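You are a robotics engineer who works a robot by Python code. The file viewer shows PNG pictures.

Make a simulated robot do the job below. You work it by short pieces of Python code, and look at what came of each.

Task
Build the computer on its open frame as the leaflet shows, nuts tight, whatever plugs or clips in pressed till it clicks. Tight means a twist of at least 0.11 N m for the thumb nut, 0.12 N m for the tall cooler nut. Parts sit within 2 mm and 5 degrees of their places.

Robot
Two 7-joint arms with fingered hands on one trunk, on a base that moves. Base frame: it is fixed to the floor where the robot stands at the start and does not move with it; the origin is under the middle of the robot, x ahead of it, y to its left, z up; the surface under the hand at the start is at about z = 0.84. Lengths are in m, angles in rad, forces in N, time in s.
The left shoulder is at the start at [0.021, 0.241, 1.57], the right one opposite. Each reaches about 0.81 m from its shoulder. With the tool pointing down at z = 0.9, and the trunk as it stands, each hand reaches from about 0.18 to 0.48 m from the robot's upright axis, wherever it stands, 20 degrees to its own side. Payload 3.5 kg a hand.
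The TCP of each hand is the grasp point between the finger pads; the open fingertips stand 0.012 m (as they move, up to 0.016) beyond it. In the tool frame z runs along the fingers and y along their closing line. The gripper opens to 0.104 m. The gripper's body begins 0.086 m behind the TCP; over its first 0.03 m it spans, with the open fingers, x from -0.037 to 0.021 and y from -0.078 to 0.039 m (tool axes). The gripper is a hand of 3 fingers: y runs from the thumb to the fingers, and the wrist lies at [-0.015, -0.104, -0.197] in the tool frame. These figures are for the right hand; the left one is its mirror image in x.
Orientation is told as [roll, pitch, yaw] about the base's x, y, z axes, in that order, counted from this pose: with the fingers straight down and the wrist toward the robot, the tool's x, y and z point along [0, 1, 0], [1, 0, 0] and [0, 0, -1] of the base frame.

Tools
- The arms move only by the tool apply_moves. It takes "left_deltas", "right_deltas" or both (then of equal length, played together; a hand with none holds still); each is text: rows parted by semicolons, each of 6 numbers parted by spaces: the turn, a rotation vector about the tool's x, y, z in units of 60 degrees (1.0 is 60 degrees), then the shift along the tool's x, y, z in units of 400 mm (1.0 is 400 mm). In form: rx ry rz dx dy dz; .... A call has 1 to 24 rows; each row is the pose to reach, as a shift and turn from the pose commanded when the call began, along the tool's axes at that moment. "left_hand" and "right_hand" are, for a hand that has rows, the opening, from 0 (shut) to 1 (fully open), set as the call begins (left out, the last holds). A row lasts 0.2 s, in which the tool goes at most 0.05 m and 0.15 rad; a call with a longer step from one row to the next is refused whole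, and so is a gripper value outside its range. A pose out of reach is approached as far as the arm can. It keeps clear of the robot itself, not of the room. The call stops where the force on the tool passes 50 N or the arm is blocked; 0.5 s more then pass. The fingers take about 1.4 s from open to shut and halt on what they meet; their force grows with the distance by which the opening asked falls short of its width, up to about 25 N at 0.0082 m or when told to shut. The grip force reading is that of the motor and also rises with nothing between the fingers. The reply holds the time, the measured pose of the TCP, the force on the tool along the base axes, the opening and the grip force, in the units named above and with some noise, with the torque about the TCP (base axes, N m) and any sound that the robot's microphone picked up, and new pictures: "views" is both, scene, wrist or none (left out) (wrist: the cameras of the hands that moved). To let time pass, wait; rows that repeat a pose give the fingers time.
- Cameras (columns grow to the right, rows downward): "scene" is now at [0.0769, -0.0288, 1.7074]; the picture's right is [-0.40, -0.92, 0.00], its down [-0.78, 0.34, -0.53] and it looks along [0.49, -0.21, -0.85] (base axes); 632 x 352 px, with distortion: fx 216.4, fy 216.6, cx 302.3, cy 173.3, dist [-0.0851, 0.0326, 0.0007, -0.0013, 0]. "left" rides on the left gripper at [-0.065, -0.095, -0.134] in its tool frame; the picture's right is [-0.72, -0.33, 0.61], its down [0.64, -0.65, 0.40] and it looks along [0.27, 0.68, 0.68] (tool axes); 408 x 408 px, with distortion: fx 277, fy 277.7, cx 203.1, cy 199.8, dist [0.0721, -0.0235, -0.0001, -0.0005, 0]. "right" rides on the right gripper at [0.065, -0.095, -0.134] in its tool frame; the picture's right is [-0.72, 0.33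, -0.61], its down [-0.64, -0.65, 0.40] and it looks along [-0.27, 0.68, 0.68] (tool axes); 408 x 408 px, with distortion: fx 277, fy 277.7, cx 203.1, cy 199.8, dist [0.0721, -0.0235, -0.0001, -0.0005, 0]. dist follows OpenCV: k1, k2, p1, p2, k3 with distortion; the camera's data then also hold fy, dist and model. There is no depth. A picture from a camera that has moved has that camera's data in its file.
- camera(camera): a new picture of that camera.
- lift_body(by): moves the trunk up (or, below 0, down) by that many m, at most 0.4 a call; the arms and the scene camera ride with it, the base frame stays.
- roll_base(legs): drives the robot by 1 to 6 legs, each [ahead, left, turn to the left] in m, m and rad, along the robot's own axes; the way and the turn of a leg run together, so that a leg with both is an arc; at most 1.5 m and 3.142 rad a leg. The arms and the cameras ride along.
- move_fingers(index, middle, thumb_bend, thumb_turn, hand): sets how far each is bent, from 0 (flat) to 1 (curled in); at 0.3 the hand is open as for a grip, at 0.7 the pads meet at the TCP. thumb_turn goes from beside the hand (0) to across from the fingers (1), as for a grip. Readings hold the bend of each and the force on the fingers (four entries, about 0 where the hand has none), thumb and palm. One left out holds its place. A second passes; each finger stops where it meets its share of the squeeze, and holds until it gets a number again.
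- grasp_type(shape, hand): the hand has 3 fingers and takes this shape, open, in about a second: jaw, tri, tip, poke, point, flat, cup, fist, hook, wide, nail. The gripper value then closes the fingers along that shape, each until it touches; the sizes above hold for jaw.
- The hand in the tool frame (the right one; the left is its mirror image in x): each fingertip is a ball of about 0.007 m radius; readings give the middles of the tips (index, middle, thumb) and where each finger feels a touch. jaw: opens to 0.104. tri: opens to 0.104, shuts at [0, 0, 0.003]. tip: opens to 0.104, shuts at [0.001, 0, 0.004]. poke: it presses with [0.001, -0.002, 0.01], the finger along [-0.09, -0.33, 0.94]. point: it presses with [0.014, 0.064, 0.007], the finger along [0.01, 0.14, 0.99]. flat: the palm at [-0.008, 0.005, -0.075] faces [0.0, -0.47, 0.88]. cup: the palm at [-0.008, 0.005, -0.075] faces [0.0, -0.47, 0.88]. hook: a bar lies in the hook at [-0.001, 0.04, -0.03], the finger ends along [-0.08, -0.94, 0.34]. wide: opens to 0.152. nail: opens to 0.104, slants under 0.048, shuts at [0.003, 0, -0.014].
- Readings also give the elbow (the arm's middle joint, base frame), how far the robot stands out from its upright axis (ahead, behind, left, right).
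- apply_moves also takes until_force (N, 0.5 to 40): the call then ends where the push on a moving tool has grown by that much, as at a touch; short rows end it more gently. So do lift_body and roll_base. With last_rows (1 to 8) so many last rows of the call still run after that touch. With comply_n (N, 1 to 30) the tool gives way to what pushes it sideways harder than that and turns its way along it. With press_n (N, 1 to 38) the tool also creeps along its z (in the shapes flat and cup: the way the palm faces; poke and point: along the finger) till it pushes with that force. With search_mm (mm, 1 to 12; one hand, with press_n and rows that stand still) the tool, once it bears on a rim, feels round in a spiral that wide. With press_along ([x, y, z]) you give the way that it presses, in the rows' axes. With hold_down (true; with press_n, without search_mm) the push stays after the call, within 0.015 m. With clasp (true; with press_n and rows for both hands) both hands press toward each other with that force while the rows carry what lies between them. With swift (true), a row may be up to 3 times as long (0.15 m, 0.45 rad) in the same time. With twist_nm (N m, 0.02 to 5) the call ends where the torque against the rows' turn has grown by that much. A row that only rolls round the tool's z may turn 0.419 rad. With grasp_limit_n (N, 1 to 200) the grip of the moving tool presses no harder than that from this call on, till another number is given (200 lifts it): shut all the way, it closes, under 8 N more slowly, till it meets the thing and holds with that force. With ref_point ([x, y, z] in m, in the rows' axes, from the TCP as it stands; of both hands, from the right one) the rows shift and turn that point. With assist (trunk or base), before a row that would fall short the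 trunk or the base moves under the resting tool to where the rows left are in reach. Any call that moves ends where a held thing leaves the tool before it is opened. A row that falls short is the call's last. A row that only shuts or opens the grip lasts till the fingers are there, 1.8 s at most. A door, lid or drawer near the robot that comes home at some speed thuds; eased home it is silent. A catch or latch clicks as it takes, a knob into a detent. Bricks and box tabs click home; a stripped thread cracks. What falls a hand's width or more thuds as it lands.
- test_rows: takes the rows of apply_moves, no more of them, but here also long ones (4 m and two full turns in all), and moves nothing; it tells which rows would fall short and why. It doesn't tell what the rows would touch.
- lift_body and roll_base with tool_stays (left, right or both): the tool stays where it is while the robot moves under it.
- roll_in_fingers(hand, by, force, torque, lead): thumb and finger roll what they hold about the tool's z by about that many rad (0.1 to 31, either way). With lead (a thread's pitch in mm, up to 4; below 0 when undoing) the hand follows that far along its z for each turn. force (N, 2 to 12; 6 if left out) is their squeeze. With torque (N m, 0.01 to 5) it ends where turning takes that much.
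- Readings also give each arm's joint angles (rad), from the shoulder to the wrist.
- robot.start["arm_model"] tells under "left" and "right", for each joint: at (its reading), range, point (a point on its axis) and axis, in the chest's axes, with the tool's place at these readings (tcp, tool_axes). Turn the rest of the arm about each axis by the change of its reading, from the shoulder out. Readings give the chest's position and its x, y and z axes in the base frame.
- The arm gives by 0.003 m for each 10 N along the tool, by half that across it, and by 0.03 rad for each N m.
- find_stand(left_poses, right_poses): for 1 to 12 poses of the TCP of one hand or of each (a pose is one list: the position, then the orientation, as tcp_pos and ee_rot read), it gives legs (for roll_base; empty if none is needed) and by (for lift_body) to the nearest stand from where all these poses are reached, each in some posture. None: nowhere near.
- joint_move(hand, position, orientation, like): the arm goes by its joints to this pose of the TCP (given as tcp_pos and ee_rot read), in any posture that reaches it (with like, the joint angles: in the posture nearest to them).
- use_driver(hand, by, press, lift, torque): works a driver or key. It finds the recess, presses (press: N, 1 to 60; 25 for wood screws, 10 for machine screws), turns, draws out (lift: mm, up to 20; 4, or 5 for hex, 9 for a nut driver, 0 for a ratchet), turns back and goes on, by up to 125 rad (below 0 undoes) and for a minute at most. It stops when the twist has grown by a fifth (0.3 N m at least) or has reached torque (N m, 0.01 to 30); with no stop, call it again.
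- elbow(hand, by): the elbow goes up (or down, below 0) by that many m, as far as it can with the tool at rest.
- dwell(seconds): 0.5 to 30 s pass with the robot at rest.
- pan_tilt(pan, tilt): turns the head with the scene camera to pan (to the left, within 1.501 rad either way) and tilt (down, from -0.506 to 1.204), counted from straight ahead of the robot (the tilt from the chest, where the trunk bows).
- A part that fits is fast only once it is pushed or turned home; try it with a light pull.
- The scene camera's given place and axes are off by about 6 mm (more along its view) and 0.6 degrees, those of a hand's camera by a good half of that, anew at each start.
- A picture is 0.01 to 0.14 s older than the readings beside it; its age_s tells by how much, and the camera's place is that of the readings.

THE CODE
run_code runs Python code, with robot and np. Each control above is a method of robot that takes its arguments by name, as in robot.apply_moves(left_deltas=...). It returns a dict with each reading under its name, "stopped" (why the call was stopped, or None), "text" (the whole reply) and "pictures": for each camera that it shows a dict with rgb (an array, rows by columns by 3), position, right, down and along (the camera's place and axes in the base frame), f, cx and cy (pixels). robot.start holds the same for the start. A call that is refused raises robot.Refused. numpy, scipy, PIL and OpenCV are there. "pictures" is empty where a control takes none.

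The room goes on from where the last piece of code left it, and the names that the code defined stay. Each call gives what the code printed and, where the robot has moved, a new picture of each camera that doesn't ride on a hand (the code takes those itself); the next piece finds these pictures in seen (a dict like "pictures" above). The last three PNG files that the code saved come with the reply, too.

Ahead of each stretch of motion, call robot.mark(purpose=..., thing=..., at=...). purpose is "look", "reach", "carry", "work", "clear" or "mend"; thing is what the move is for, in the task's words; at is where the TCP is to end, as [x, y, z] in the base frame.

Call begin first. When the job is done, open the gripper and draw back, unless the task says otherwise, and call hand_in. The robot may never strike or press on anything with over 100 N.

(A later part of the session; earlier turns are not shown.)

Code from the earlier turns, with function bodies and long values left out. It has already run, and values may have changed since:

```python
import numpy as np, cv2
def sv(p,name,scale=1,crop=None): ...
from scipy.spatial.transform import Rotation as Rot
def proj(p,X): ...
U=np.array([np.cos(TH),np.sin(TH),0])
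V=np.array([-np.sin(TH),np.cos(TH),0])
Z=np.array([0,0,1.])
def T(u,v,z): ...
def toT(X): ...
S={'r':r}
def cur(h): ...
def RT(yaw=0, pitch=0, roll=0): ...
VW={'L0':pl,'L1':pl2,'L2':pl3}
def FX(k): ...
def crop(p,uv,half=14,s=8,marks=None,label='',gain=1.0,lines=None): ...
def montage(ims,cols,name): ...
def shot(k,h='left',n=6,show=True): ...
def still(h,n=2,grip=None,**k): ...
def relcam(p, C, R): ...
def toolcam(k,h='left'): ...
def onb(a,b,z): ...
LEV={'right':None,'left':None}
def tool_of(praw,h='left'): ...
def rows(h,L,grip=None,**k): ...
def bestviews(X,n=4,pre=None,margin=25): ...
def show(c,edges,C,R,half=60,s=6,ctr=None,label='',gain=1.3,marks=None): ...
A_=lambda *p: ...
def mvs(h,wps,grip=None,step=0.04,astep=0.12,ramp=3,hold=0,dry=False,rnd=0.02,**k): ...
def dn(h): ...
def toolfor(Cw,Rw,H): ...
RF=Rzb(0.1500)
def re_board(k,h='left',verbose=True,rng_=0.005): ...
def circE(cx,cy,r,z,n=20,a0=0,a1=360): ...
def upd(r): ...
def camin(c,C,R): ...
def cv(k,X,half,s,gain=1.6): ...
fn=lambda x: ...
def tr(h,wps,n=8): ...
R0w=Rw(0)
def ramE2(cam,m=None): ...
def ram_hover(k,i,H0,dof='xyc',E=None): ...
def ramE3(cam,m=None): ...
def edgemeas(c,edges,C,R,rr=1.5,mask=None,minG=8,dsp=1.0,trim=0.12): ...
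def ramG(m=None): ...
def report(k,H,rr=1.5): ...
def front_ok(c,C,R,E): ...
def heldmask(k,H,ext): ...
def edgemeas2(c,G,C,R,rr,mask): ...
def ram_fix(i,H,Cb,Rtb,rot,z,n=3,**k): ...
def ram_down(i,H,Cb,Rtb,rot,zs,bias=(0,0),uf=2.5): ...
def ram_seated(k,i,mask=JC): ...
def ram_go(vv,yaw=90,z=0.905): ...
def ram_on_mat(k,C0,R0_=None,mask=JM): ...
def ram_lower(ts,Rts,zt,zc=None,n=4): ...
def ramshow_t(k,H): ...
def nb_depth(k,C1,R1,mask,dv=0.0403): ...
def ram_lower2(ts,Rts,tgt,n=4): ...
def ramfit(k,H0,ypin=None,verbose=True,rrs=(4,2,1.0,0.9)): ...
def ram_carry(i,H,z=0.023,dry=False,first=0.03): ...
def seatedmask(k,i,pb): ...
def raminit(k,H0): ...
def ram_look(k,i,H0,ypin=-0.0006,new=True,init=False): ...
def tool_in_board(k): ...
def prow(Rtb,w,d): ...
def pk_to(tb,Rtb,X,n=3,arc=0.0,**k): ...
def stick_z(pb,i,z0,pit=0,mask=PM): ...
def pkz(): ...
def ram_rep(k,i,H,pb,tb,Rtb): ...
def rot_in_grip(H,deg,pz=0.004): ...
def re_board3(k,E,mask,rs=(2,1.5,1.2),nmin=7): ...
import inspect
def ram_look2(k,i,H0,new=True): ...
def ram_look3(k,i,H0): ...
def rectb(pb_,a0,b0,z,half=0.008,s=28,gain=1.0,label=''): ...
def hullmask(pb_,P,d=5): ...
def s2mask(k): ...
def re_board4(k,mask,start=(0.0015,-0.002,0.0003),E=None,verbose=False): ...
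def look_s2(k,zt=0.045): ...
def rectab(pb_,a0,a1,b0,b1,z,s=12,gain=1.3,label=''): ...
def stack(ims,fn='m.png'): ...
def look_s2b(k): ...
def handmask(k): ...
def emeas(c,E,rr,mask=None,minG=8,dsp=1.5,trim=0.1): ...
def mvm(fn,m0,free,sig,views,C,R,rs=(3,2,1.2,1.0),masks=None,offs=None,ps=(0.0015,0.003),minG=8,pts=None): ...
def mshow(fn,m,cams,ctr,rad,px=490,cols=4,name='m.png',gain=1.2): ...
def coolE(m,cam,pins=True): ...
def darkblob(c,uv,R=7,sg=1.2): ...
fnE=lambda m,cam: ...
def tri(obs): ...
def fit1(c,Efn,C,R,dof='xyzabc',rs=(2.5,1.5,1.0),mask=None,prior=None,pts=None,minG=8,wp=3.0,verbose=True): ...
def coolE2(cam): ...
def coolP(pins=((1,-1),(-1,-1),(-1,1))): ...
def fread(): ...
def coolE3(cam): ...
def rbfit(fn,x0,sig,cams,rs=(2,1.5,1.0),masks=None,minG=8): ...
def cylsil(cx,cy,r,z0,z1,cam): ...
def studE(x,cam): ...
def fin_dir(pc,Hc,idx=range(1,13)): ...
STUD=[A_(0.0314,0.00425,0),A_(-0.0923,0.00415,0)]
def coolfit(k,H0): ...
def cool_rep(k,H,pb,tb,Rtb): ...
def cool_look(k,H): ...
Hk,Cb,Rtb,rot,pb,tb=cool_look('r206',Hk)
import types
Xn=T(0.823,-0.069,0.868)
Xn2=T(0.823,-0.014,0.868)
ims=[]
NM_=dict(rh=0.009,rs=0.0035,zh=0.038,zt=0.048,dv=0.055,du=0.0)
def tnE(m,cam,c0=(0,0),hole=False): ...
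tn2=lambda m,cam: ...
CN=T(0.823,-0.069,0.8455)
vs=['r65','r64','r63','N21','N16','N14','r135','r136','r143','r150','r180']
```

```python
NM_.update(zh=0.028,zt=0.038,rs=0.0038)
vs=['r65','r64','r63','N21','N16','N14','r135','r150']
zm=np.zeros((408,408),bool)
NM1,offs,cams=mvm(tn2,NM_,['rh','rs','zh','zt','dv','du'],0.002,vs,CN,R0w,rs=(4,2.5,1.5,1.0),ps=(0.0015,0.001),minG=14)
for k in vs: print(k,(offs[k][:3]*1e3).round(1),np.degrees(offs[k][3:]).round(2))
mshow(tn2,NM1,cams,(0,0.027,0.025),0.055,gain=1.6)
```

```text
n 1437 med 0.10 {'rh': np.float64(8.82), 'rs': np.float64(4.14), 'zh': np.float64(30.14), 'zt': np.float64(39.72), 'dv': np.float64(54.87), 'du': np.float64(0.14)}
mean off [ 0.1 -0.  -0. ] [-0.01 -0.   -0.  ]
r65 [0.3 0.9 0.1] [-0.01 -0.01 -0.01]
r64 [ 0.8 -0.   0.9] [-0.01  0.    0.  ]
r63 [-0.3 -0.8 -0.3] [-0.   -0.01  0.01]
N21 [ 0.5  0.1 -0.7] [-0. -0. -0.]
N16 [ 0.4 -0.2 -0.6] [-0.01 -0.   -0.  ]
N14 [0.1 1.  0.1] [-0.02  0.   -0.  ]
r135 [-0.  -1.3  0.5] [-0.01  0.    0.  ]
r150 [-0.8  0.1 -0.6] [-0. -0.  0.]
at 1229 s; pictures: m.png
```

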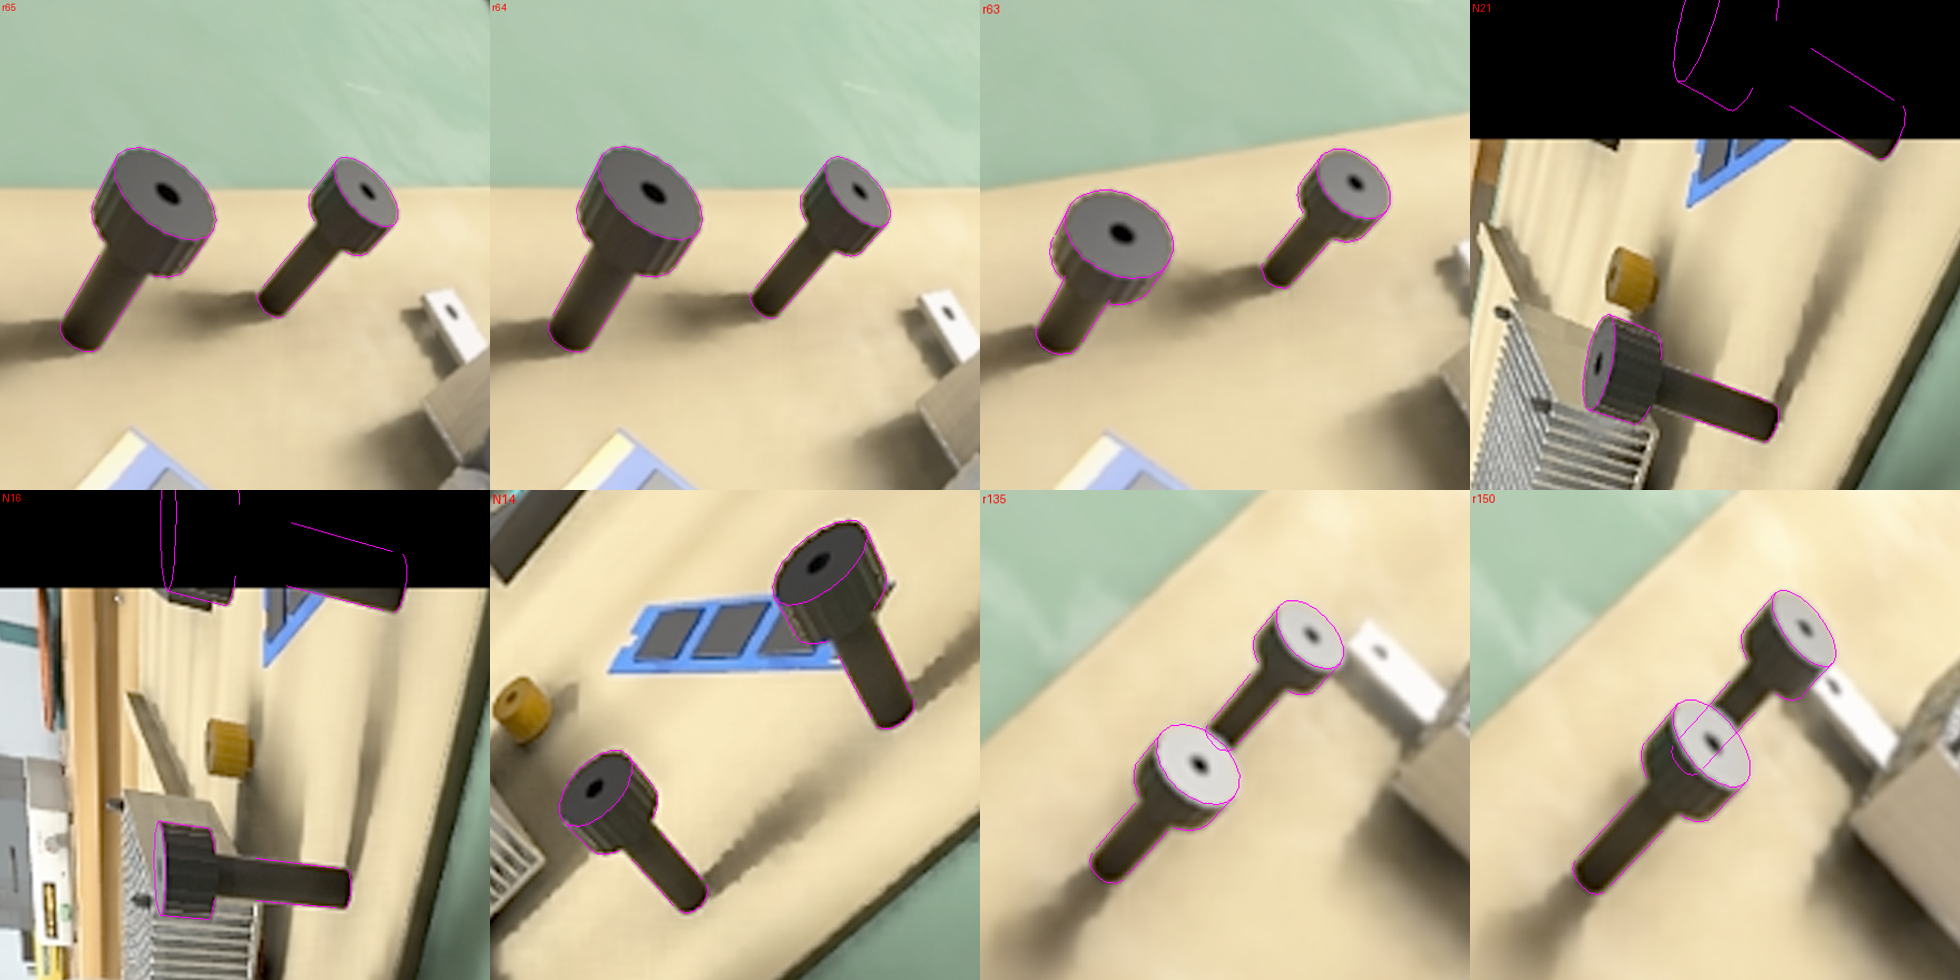

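```python
TN=dict(NM1); TN.update(zh=0.030,zt=0.040,rh=0.0088,rs=0.0041)
N1=T(0.8231,-0.069,0.8455); N2=T(0.8232,-0.0141,0.8455)
p,R=cur('right')
wps=[(p+0.04*Z,R),(T(0.862,-0.47,0.95),RT(20)),(T(0.85,-0.33,0.95),RT(45)),(T(0.835,-0.19,0.945),RT(72)),(N1+0.085*Z-0.015*V,RT(88)),(N1+0.078*Z,RT(90))]
print(mvs('right',wps,step=0.045,astep=0.13,dry=True), tr('right',[(N1+0.038*Z,RT(90))])[1][:30])
robot.mark(purpose='clear',thing='cooler',at=list(p+0.04*Z))
still('right',2,grip=0.93)
k='r207'; shot(k,'right',n=8,show=False); pb,tb,Rtb,o=re_board(k,'right'); H_=coolfit(k,Hk); cool_rep(k,H_,pb,tb,Rtb)
robot.mark(purpose='reach',thing='tall cooler nut',at=list(N1+0.0385*Z))
mvs('right',wps,step=0.045,astep=0.13)
upd(robot.grasp_type(shape='tip',hand='right')); fread()
k='r208'; c=shot(k,'right',n=8,show=False); sv(VW[k],'l.png',3)
```

```text
rows 15 max step 0.043 0.123 right hand would fall short: row 10, 11 (row 10: joint 4 at its end (1 is at the shoulder); short by 0.036 m and 0.122 rad; another posture of the arm reaches the last pose; with assist the robot looks for a place from which the rows are in reach)
False every row is in reach
right fi
right T [ 0.8638 -0.5415  0.8974] F [-0.4  0.4  0. ] w 0.0944 gf 0.0 | stop: None | right joints allow a turn about the tool's z of: [0.873, -2.618]
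board: shift [1.  0.8 1. ] turn [ 0.09 -0.22 -0.28] n 12/29 rms 0.27
coolfit med 0.07 pins [ 0.2 -0.6 -0.1  0.1] [-0.48  2.03 28.16] [-0.04  0.22  0.29]
cooler [0.  0.2 8.2] rot [-0.56  0.17  0.1 ] holes [[-0.1, 0.3, 13.0], [0.1, 0.2, 13.4]]
rows 15 max step 0.043 0.123 right hand would fall short: row 10 (row 10: joint 4 at its end (1 is at the shoulder); short by 0.025 m and 0.087 rad; another posture of the arm reaches the last pose; with assist the robot looks for a place from which the rows are in reach)
Traceback (most recent call last):
  File "code505", line 10, in <module>
    mvs('right',wps,step=0.045,astep=0.13)
    ~~~^^^^^^^^^^^^^^^^^^^^^^^^^^^^^^^^^^^
  File "code273", line 22, in mvs
    raise Stop('not moved')
Stop: not moved
at 1231 s; pictures: scene, m.png
```

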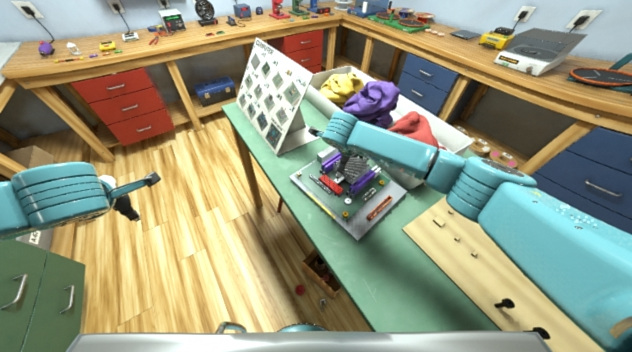

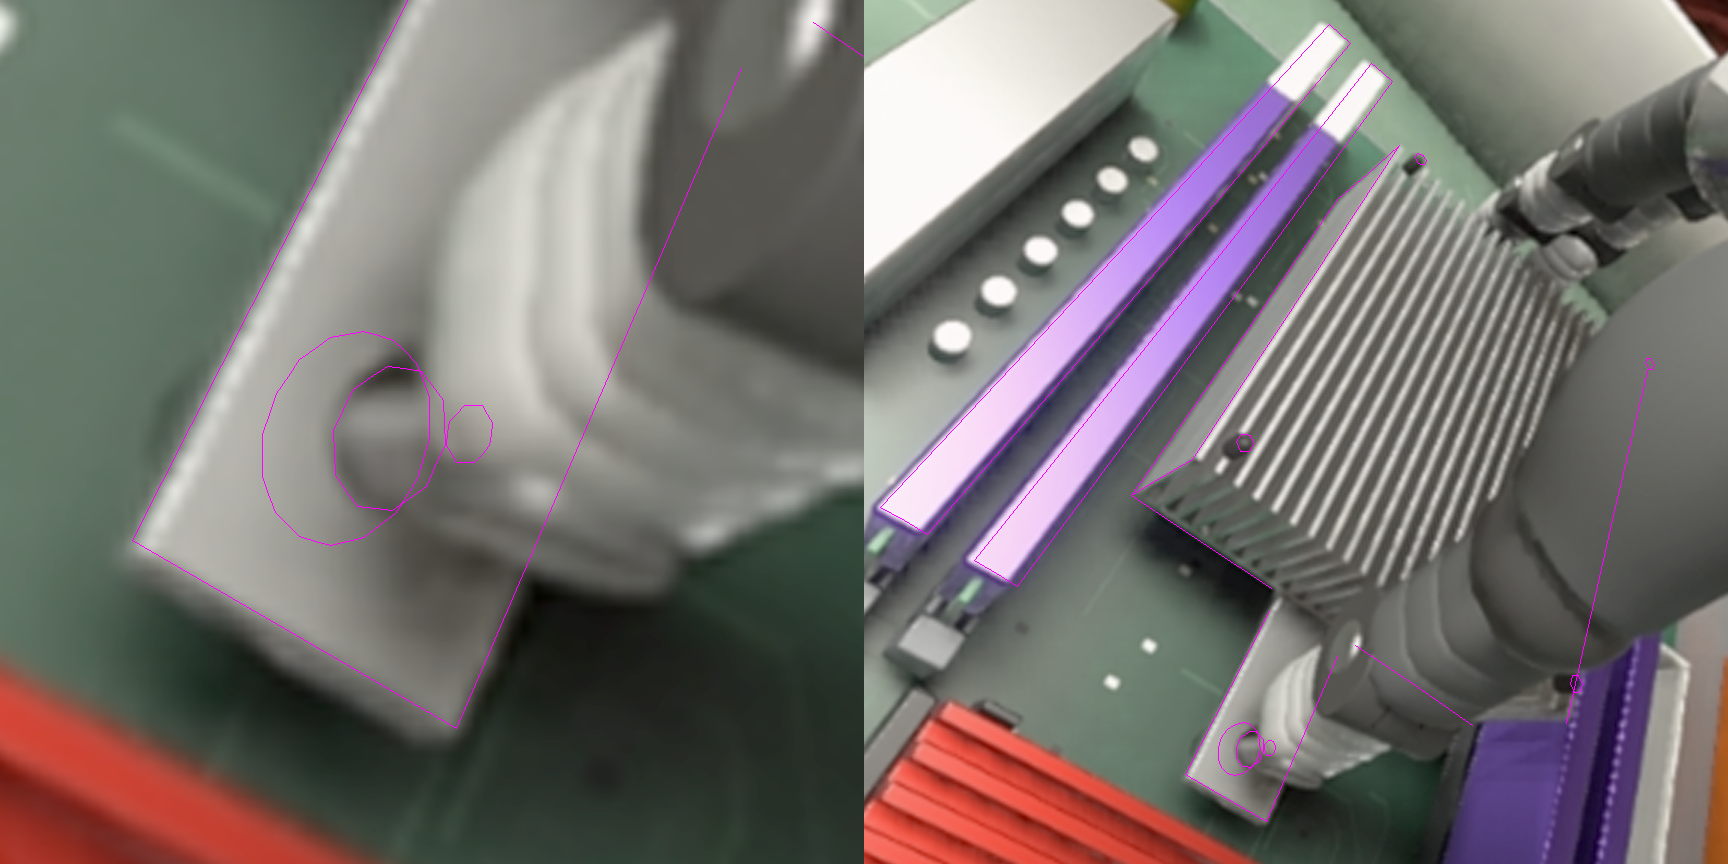

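```python
p,R=cur('right')
for um,zm_ in((0.82,0.94),(0.81,0.935),(0.80,0.93)):
    wps=[(p+0.04*Z,R),(T(0.858,-0.47,0.95),RT(25)),(T(um+0.01,-0.33,0.945),RT(55)),(T(um-0.01,-0.19,zm_),RT(80)),(N1+0.080*Z-0.02*V-0.005*U,RT(89)),(N1+0.075*Z,RT(90))]
    print(um,mvs('right',wps,step=0.045,astep=0.13,dry=True))
```

```text
rows 16 max step 0.043 0.123 every row is in reach
0.82 True
rows 16 max step 0.043 0.123 every row is in reach
0.81 True
rows 16 max step 0.043 0.130 every row is in reach
0.8 True
at 1231 s; pictures: scene
```

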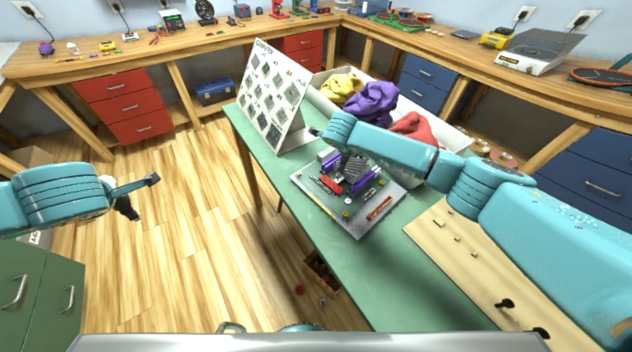

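```python
um,zm_=0.81,0.935
wps=[(p+0.04*Z,R),(T(0.858,-0.47,0.95),RT(25)),(T(um+0.01,-0.33,0.945),RT(55)),(T(um-0.01,-0.19,zm_),RT(80)),(N1+0.080*Z-0.02*V-0.005*U,RT(89)),(N1+0.075*Z,RT(90))]
robot.mark(purpose='reach',thing='tall cooler nut',at=list(N1+0.0385*Z))
mvs('right',wps,step=0.045,astep=0.13)
upd(robot.grasp_type(shape='tip',hand='right')); fread()
k='r208'; c=shot(k,'right',n=8,show=False); sv(VW[k],'l.png',3)
C1,R1=fit1(c,lambda cam:tnE(TN,cam),N1,R0w,'xyz',rs=(4,2.5,1.5,1.0),prior=[0.003,0.003,0.0005],minG=14)
pt,Rt=tool_of(VW[k],'right'); ts=R1.T@(pt-C1); Rts=R1.T@Rt; print(toT(C1),'tool in nut frame',(ts*1e3).round(1))
mshow(lambda m,cam:tnE(m,cam),TN,{k:relcam(c,C1,R1)},(0,0,0.025),0.04,px=900,cols=1,gain=1.6)
```

```text
right T [ 0.8239 -0.0694  0.9183] F [ 0.6 -0.2  0.4] w 0.0944 gf 0.1 | stop: None | right joints allow a turn about the tool's z of: [0.175, -3.665]
   err mm [ 0.8 -0.4 -2.2] deg 0.11
['right_wrist_force: [-0.7, -0.2, 0.3]', 'right_ft_torque: [-0.02, -0.03, -0.02]', 'right_gripper_width: 0.0975', 'right_finger_force: 0.0', 'right_finger forces: [0.0, 0.0, 0.1, 0.1, 0.0, 0.1]', 'right_fingertips: [[0.0017, 0.058, 0.0028], [-0.0098, -0.0032, -0.042], [0.0005, -0.0589, 0.0022]]']
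fit1 n 78 med 0.10 pts [] shift [-0.9  0.5 -1. ] turn [0. 0. 0.] edges [0.0, 0.1, -0.1, 0.0, 0.1, -0.0, -0.1, 0.1, 0.0, 0.0, -0.1, -0.1, -0.1, -0.1, -0.1, -0.1, 0.1, 0.1, 0.0, -0.3, -0.1, -0.3, -0.3, -0.2, -0.3, -0.1, -0.4, -0.2, -0.1, -0.0, 0.1, -0.0, -0.1, 0.1, 0.2, 0.1, 0.0, 0.0, -0.2]
[ 0.8222 -0.0685  0.8445] tool in nut frame [ 1.3 -0.6 74.5]
at 1239 s; pictures: scene, l.png, m.png
```

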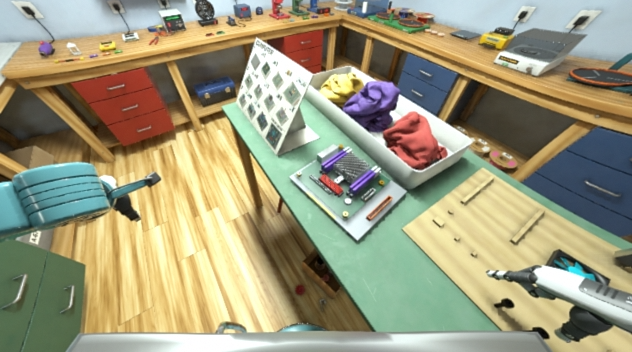

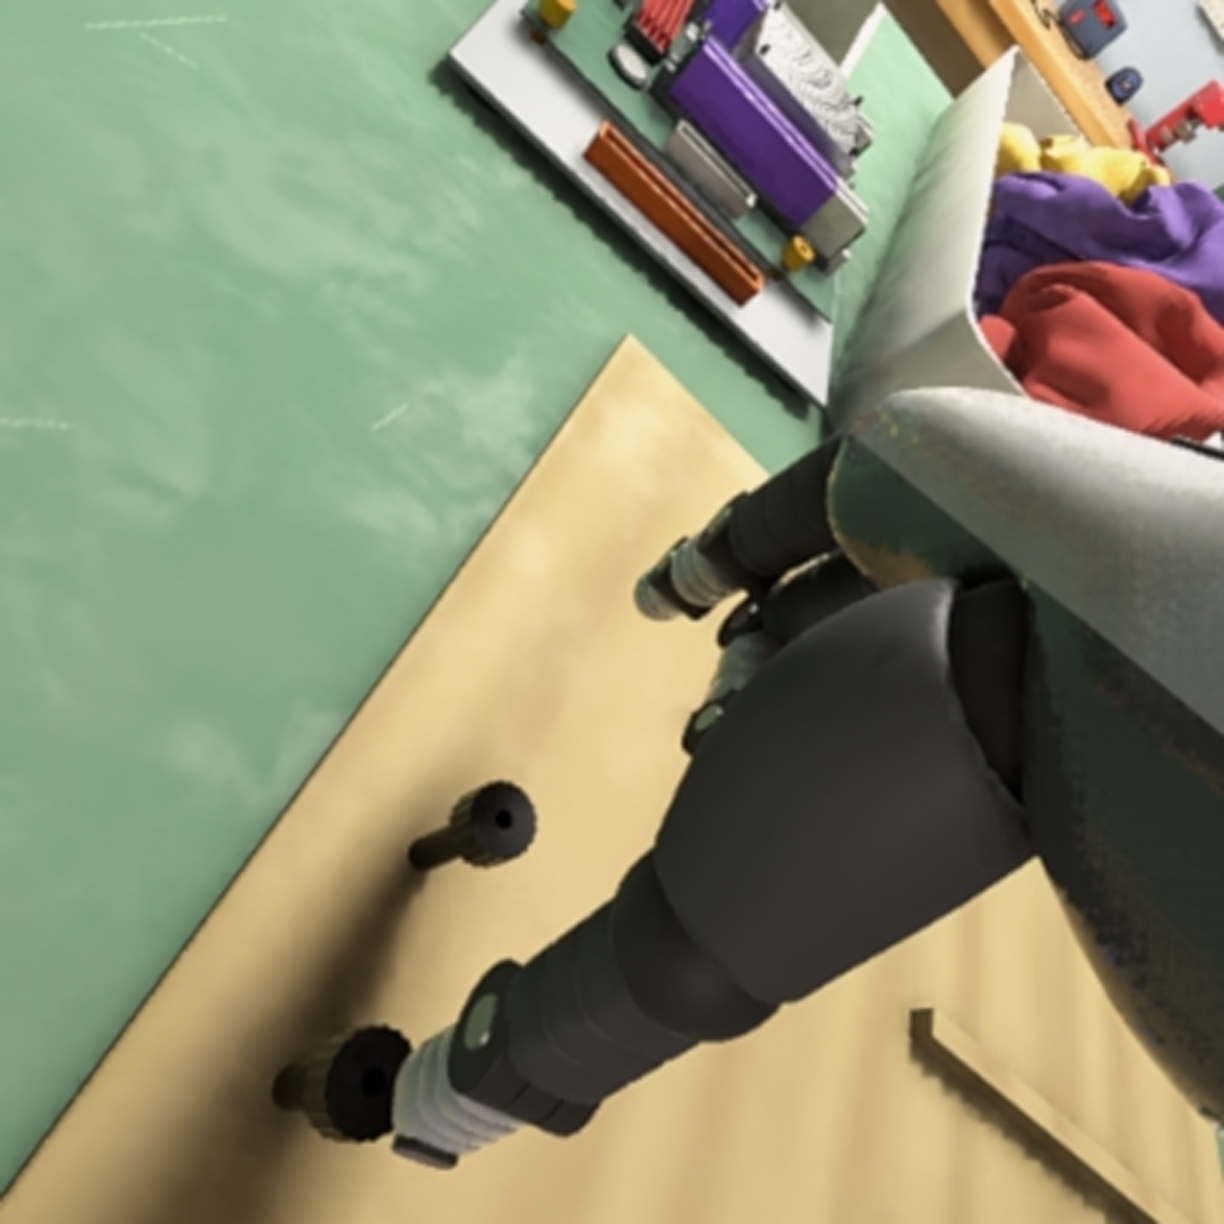

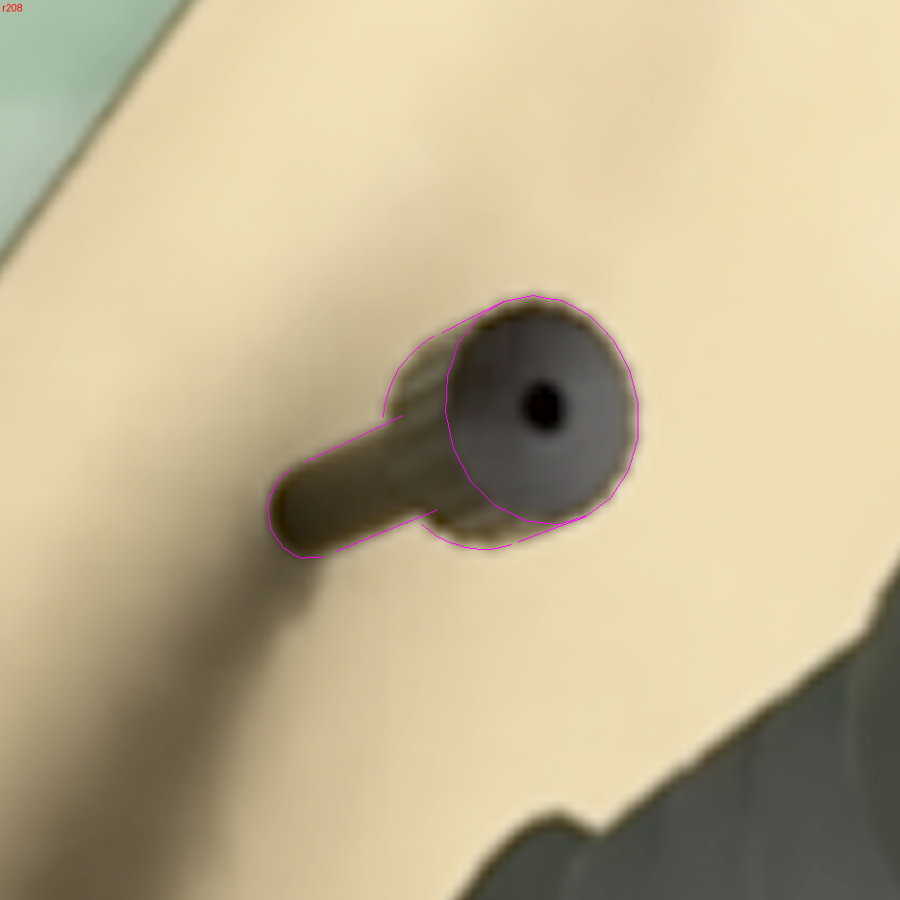

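```python
def rot_err(Rts,yaw_frame): return np.degrees(Rot.from_matrix(Rts@(R0w.T@RT(yaw_frame)).T).as_rotvec())
rot=rot_err(Rts,90); print(rot)
d=(A_(-0.001,-0.0006,0.0395)-ts)*1e3
rows('right',[prow(Rts,-rot*A_(1,1,0)*min(1,3*t),(d[0]*min(1,3*t),d[1]*min(1,3*t),d[2]*t)) for t in(0.04,0.1,0.18,0.28,0.42,0.62,0.82,0.95,1.0)],grip=0.30,until_force=3); fread()
def tn_mat(k,N):
    c=shot(k,'right',n=8,show=False)
    C1,R1=fit1(c,lambda cam:tnE(TN,cam),N,R0w,'xyz',rs=(4,2.5,1.5,1.0),prior=[0.003,0.003,0.0005],minG=14,verbose=False)
    pt,Rt=tool_of(VW[k],'right'); ts=R1.T@(pt-C1); Rts=R1.T@Rt; print(toT(C1),'tool in nut frame',(ts*1e3).round(1),'nut top in tool',(Rt.T@(C1+0.04*Z-pt)*1e3).round(1))
    pc=toolcam(k,'right'); tp=np.array(S['r']['right_fingertips'])
    L=[proj(c,C1+np.array([A,B])@R1.T) for A,B in tnE(TN,camin(c,C1,R1))]
    for X in tp[[0,2]]:
        v=X-pc['position']; e1=np.cross(v,Z); e1/=np.linalg.norm(e1); e2=np.cross(v/np.linalg.norm(v),e1); th=np.linspace(0,2*np.pi,30)[:,None]; L.append(proj(pc,X+0.007*(np.cos(th)*e1+np.sin(th)*e2)))
    crop(pc,proj(pc,A_(0,0,0.012)),55,10,gain=1.7,lines=L).save('m.png'); return C1,ts,Rts
C1,ts,Rts=tn_mat('r209',C1)
```

```text
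[-0.0486  0.0368 -0.0421]
right T [ 0.8214 -0.0693  0.885 ] F [-0.7 -0.4  0.7] w 0.0314 gf 0.0 | stop: None | right joints allow a turn about the tool's z of: [0.175, -4.014]
['right_wrist_force: [-0.8, -0.1, 0.7]', 'right_ft_torque: [-0.01, 0.01, -0.02]', 'right_gripper_width: 0.0314', 'right_finger_force: 0.0', 'right_finger forces: [0.0, 0.1, 0.0, 0.1, 0.1, 0.1]', 'right_fingertips: [[-0.0002, 0.0238, 0.0043], [-0.0089, -0.0044, -0.0476], [0.0, -0.0229, 0.0033]]']
[ 0.8224 -0.0697  0.844 ] tool in nut frame [-0.7  0.4 40.6] nut top in tool [0.7 0.4 0.6]
at 1243 s; pictures: scene, m.png
```

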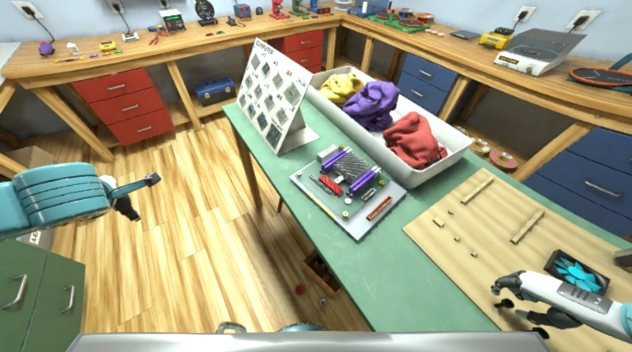

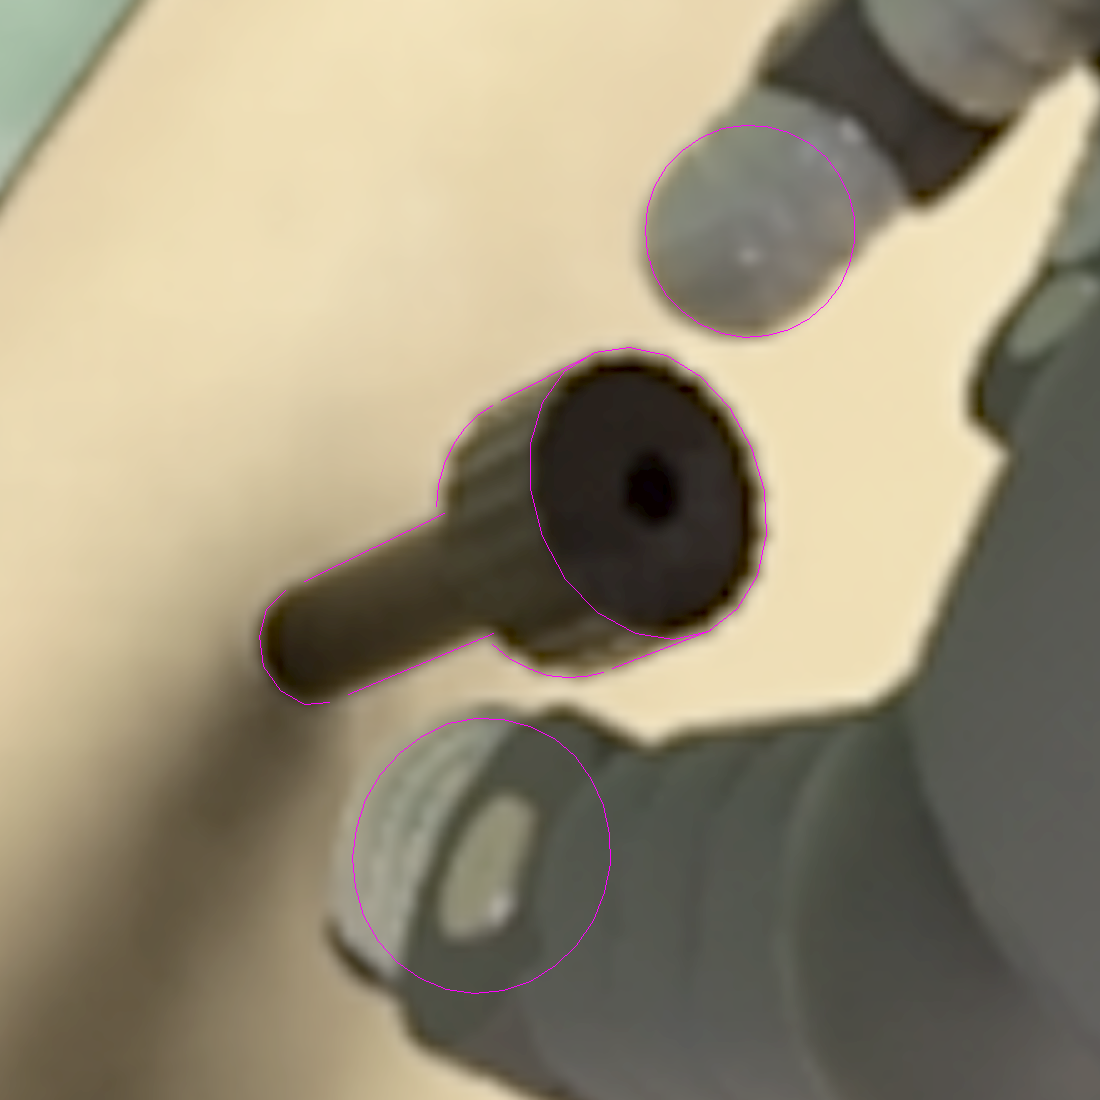

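```python
rows('right',[(0,0,0,0.0006,0,0.0013)]*2)
r=still('right',3,grip=0.0,grasp_limit_n=7); fread()
def tn_held(k,H0=None,new=True,dof='xyzab',mask=None,zprior=0.0004):
    if new: shot(k,'right',n=8,show=False)
    pc=toolcam(k,'right'); H0=H0 or (A_(0.0003,0,0.039),np.diag([1.,-1,-1]))
    def E(cam):
        a0=np.degrees(np.arctan2(cam[1],cam[0])); m=TN
        return circE(0,0,m['rh'],m['zt']-0.0002,20)+circE(0,0,m['rh'],m['zh'],4,a0+35,a0+85)+cylsil(0,0,m['rh'],m['zh'],m['zt'],cam)+cylsil(0,0,m['rs'],0.001,0.018,cam)+circE(0,0,m['rs'],0.0002,6,a0-85,a0+85)
    # turn about the head so that the priors act there
    Hh=(H0[0]+H0[1]@A_(0,0,0.035),H0[1]); Eh=lambda cam:[(A-A_(0,0,0.035),B-A_(0,0,0.035)) for A,B in E(cam+A_(0,0,0.035))]
    Hh=fit1(pc,Eh,*Hh,dof,rs=(3.5,2,1.2,1.0),prior=[{'x':0.002,'y':0.002,'z':zprior,'a':0.05,'b':0.05}[d_] for d_ in dof],mask=TC if mask is None else mask,minG=12,verbose=False)
    H=(Hh[0]-Hh[1]@A_(0,0,0.035),Hh[1])
    print('nut head in tool',(Hh[0]*1e3).round(1),'foot',(H[0]*1e3).round(1),'tilt',np.degrees(Rot.from_matrix(H[1]@np.diag([1.,-1,-1])).as_rotvec()).round(1))
    show(pc,E(camin(pc,*H)),*H,45,12,ctr=(0,0,0.025),gain=1.9).save('m.png'); return H
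TC=np.zeros((408,408),bool)
shot('r210','right',n=8,show=False); pc=toolcam('r210','right')
crop(pc,proj(pc,A_(0,0,0.012)),55,10,gain=1.7).save('l.png'); print(proj(pc,A_(0,0,0.012)))
```

```text
right T [ 0.8222 -0.0691  0.8834] F [-0.7  0.1  0.5] w 0.0315 gf 0.0 | stop: None | right joints allow a turn about the tool's z of: [0.175, -4.014]
right T [ 0.8221 -0.0692  0.8835] F [0.4 0.8 1. ] w 0.0137 gf 7.2 | stop: None | right joints allow a turn about the tool's z of: [0.175, -4.014]
['right_wrist_force: [0.6, 0.6, 1.0]', 'right_mean force: [0.09, -0.13, 0.14]', 'right_ft_torque: [0.02, 0.0, -0.03]', 'right_gripper_width: 0.0137', 'right_finger_force: 7.2', 'right_finger forces: [5.9, 0.0, 0.1, 0.1, 5.9, 0.0]', 'right_fingertips: [[-0.0002, 0.0144, 0.0033], [-0.0094, -0.0029, -0.0532], [0.0014, -0.0144, 0.0029]]', 'right_touch: [[-0.0018, 0.0092, 0.0043], -, [0.002, -0.0092, 0.0025]]']
[185.1999 262.3918]
at 1246 s; pictures: scene, l.png
```

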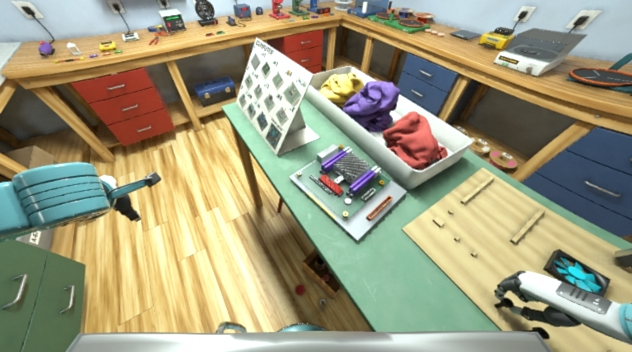

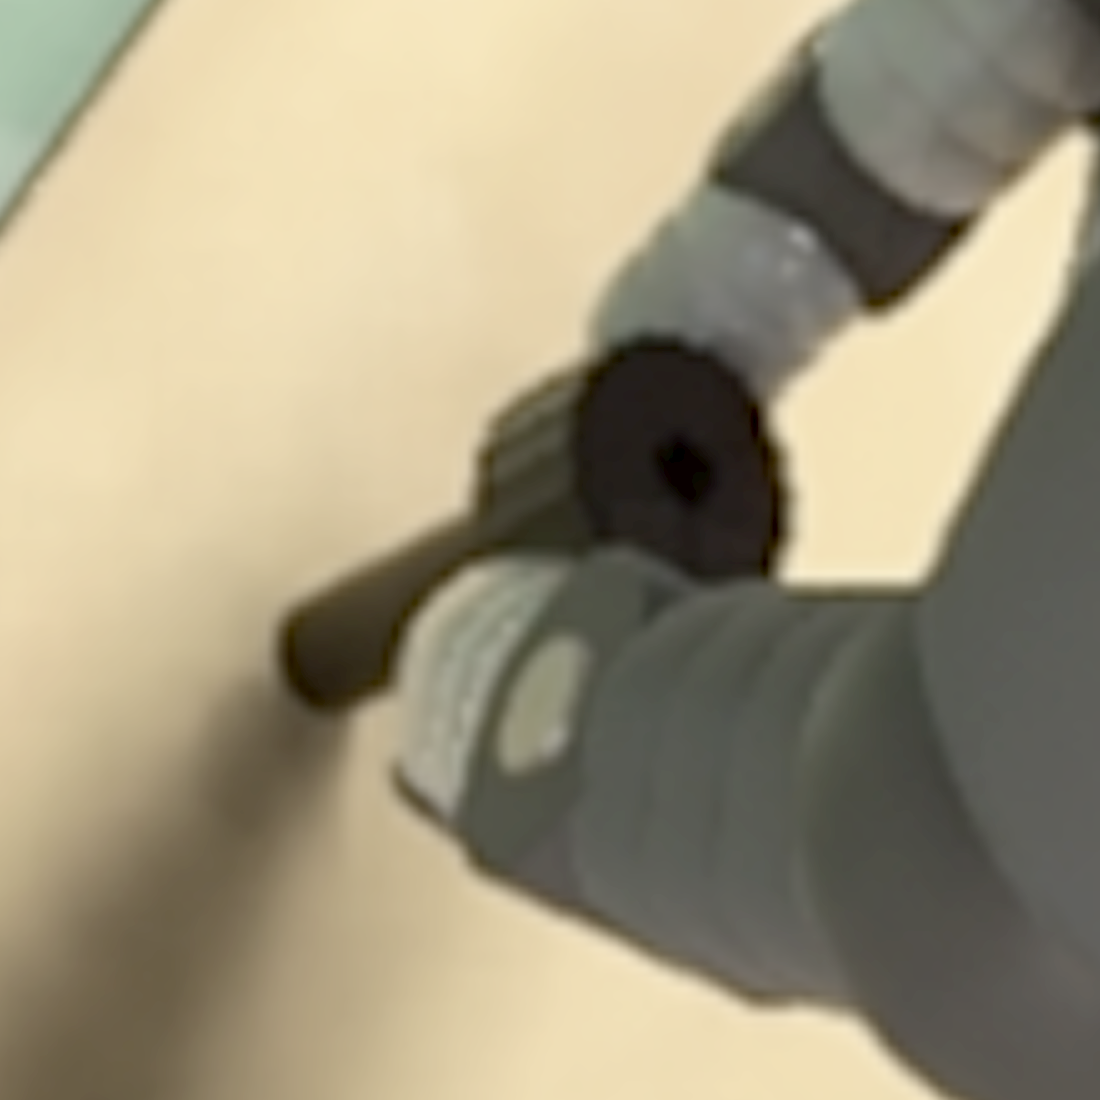

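```python
M_=np.zeros((408,408),np.uint8); P_l=np.array([(380,690),(390,615),(435,555),(500,540),(620,530),(700,565),(930,570),(1100,570),(1100,1100),(600,950),(380,790)])/10+A_(185.2-55,262.4-55,0)[:2]
cv2.fillPoly(M_,[np.round(P_l).astype(np.int32)],1); TC=M_>0
Hn=tn_held('r210',(A_(0.0002,0,0.0385),np.diag([1.,-1,-1])),new=False)
RTb=RF@np.diag([1.,-1,-1])
pw=onb(STUD[0][0],STUD[0][1],0.029)-RTb@Hn[0]; p,R=cur('right')
wps=[(p+0.02*Z,R),(p+0.04*Z-0.03*V-0.008*U,R),(T(0.805,-0.19,0.938),RT(92)),(T(0.835,-0.31,0.948),RT(95)),(T(0.89,-0.44,0.953),RT(97)),(pw+0.02*Z+0.025*V,RTb),(pw,RTb)]
print(toT(pw),mvs('right',wps,step=0.04,dry=True))
```

```text
nut head in tool [0.1 1.2 3.6] foot [ 0.4 -0.9 38.5] tilt [3.6 0.4 0. ]
rows 16 max step 0.038 0.016 every row is in reach
[ 0.923  -0.5333  0.9289] True
at 1246 s; pictures: scene, m.png
```

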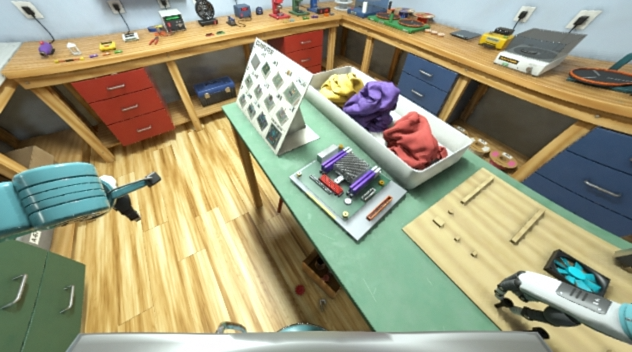

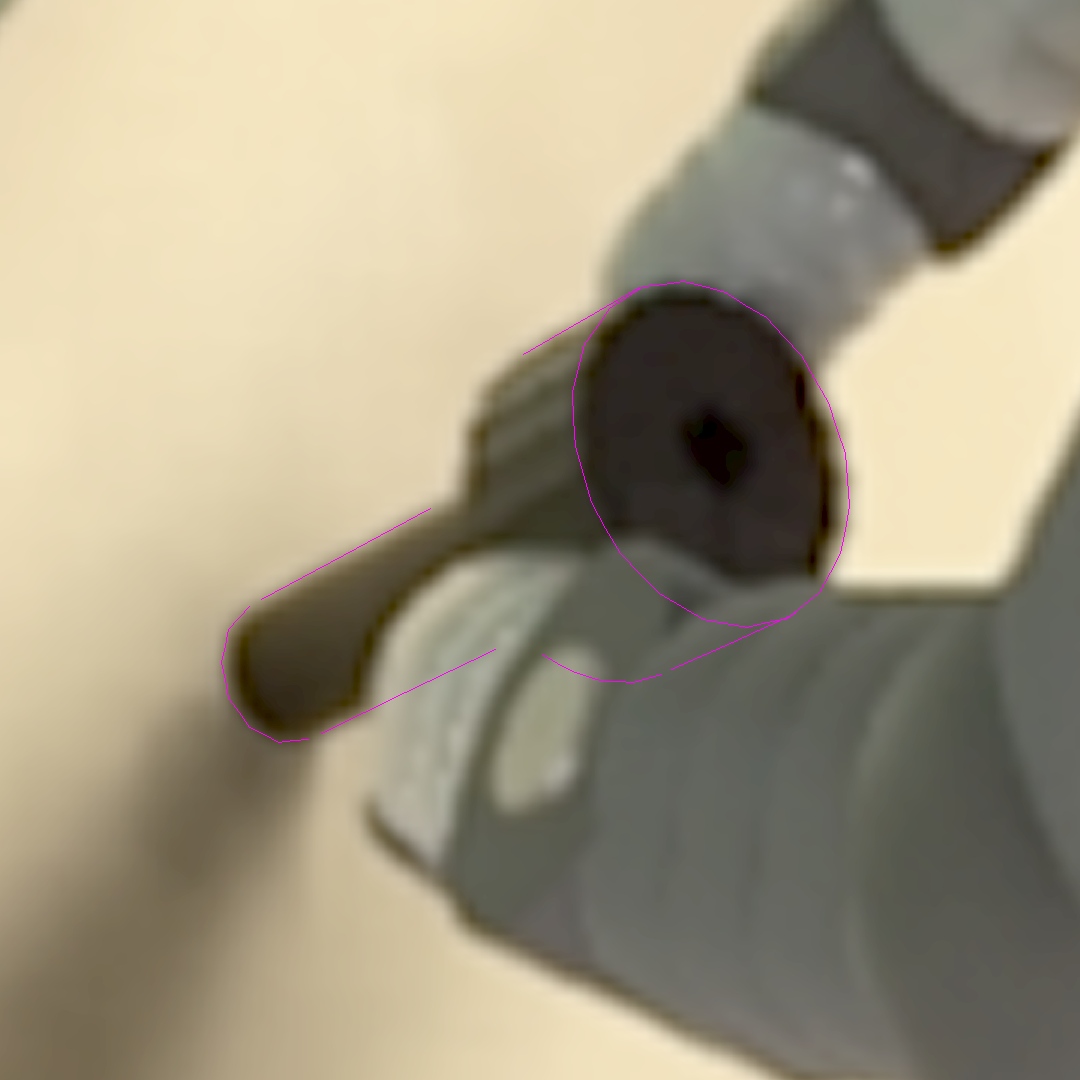

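```python
pw,Rw_=toolfor(onb(STUD[0][0],STUD[0][1],0.029),RF,Hn); wps[-2]=(pw+0.02*Z+0.025*V,Rw_); wps[-1]=(pw,Rw_)
robot.mark(purpose='carry',thing='tall cooler nut',at=list(pw-0.008*Z))
mvs('right',wps,step=0.04); fread()
k='r211'; Hn=tn_held(k,Hn); sv(VW[k],'l.png',3)
pb,tb,Rtb,o=re_board(k,'right')
```

```text
right T [ 0.926  -0.5305  0.9279] F [-0.3 -0.3 -0.2] w 0.0121 gf 6.6 | stop: None | right joints allow a turn about the tool's z of: [2.094, -1.745]
   err mm [ 3.2  0.3 -1. ] deg 0.18
['right_wrist_force: [-0.4, -0.2, -0.2]', 'right_ft_torque: [0.01, -0.02, 0.07]', 'right_gripper_width: 0.0121', 'right_finger_force: 6.6', 'right_finger forces: [5.6, 0.1, 0.0, 0.1, 5.5, 0.0]', 'right_fingertips: [[-0.0007, 0.0136, 0.0049], [-0.009, -0.0018, -0.0584], [0.0, -0.0147, 0.0033]]', 'right_touch: [[-0.001, 0.0092, 0.0039], -, [0.0019, -0.008, 0.0029]]']
nut head in tool [-0.5  0.7  3.6] foot [-0.6 -0.8 38.6] tilt [ 2.5 -0.2 -0. ]
board: shift [ 3.6 -1.2  2.8] turn [-0.03  0.09  0.22] n 3/33 rms 0.38
at 1249 s; pictures: scene, m.png, l.png
```

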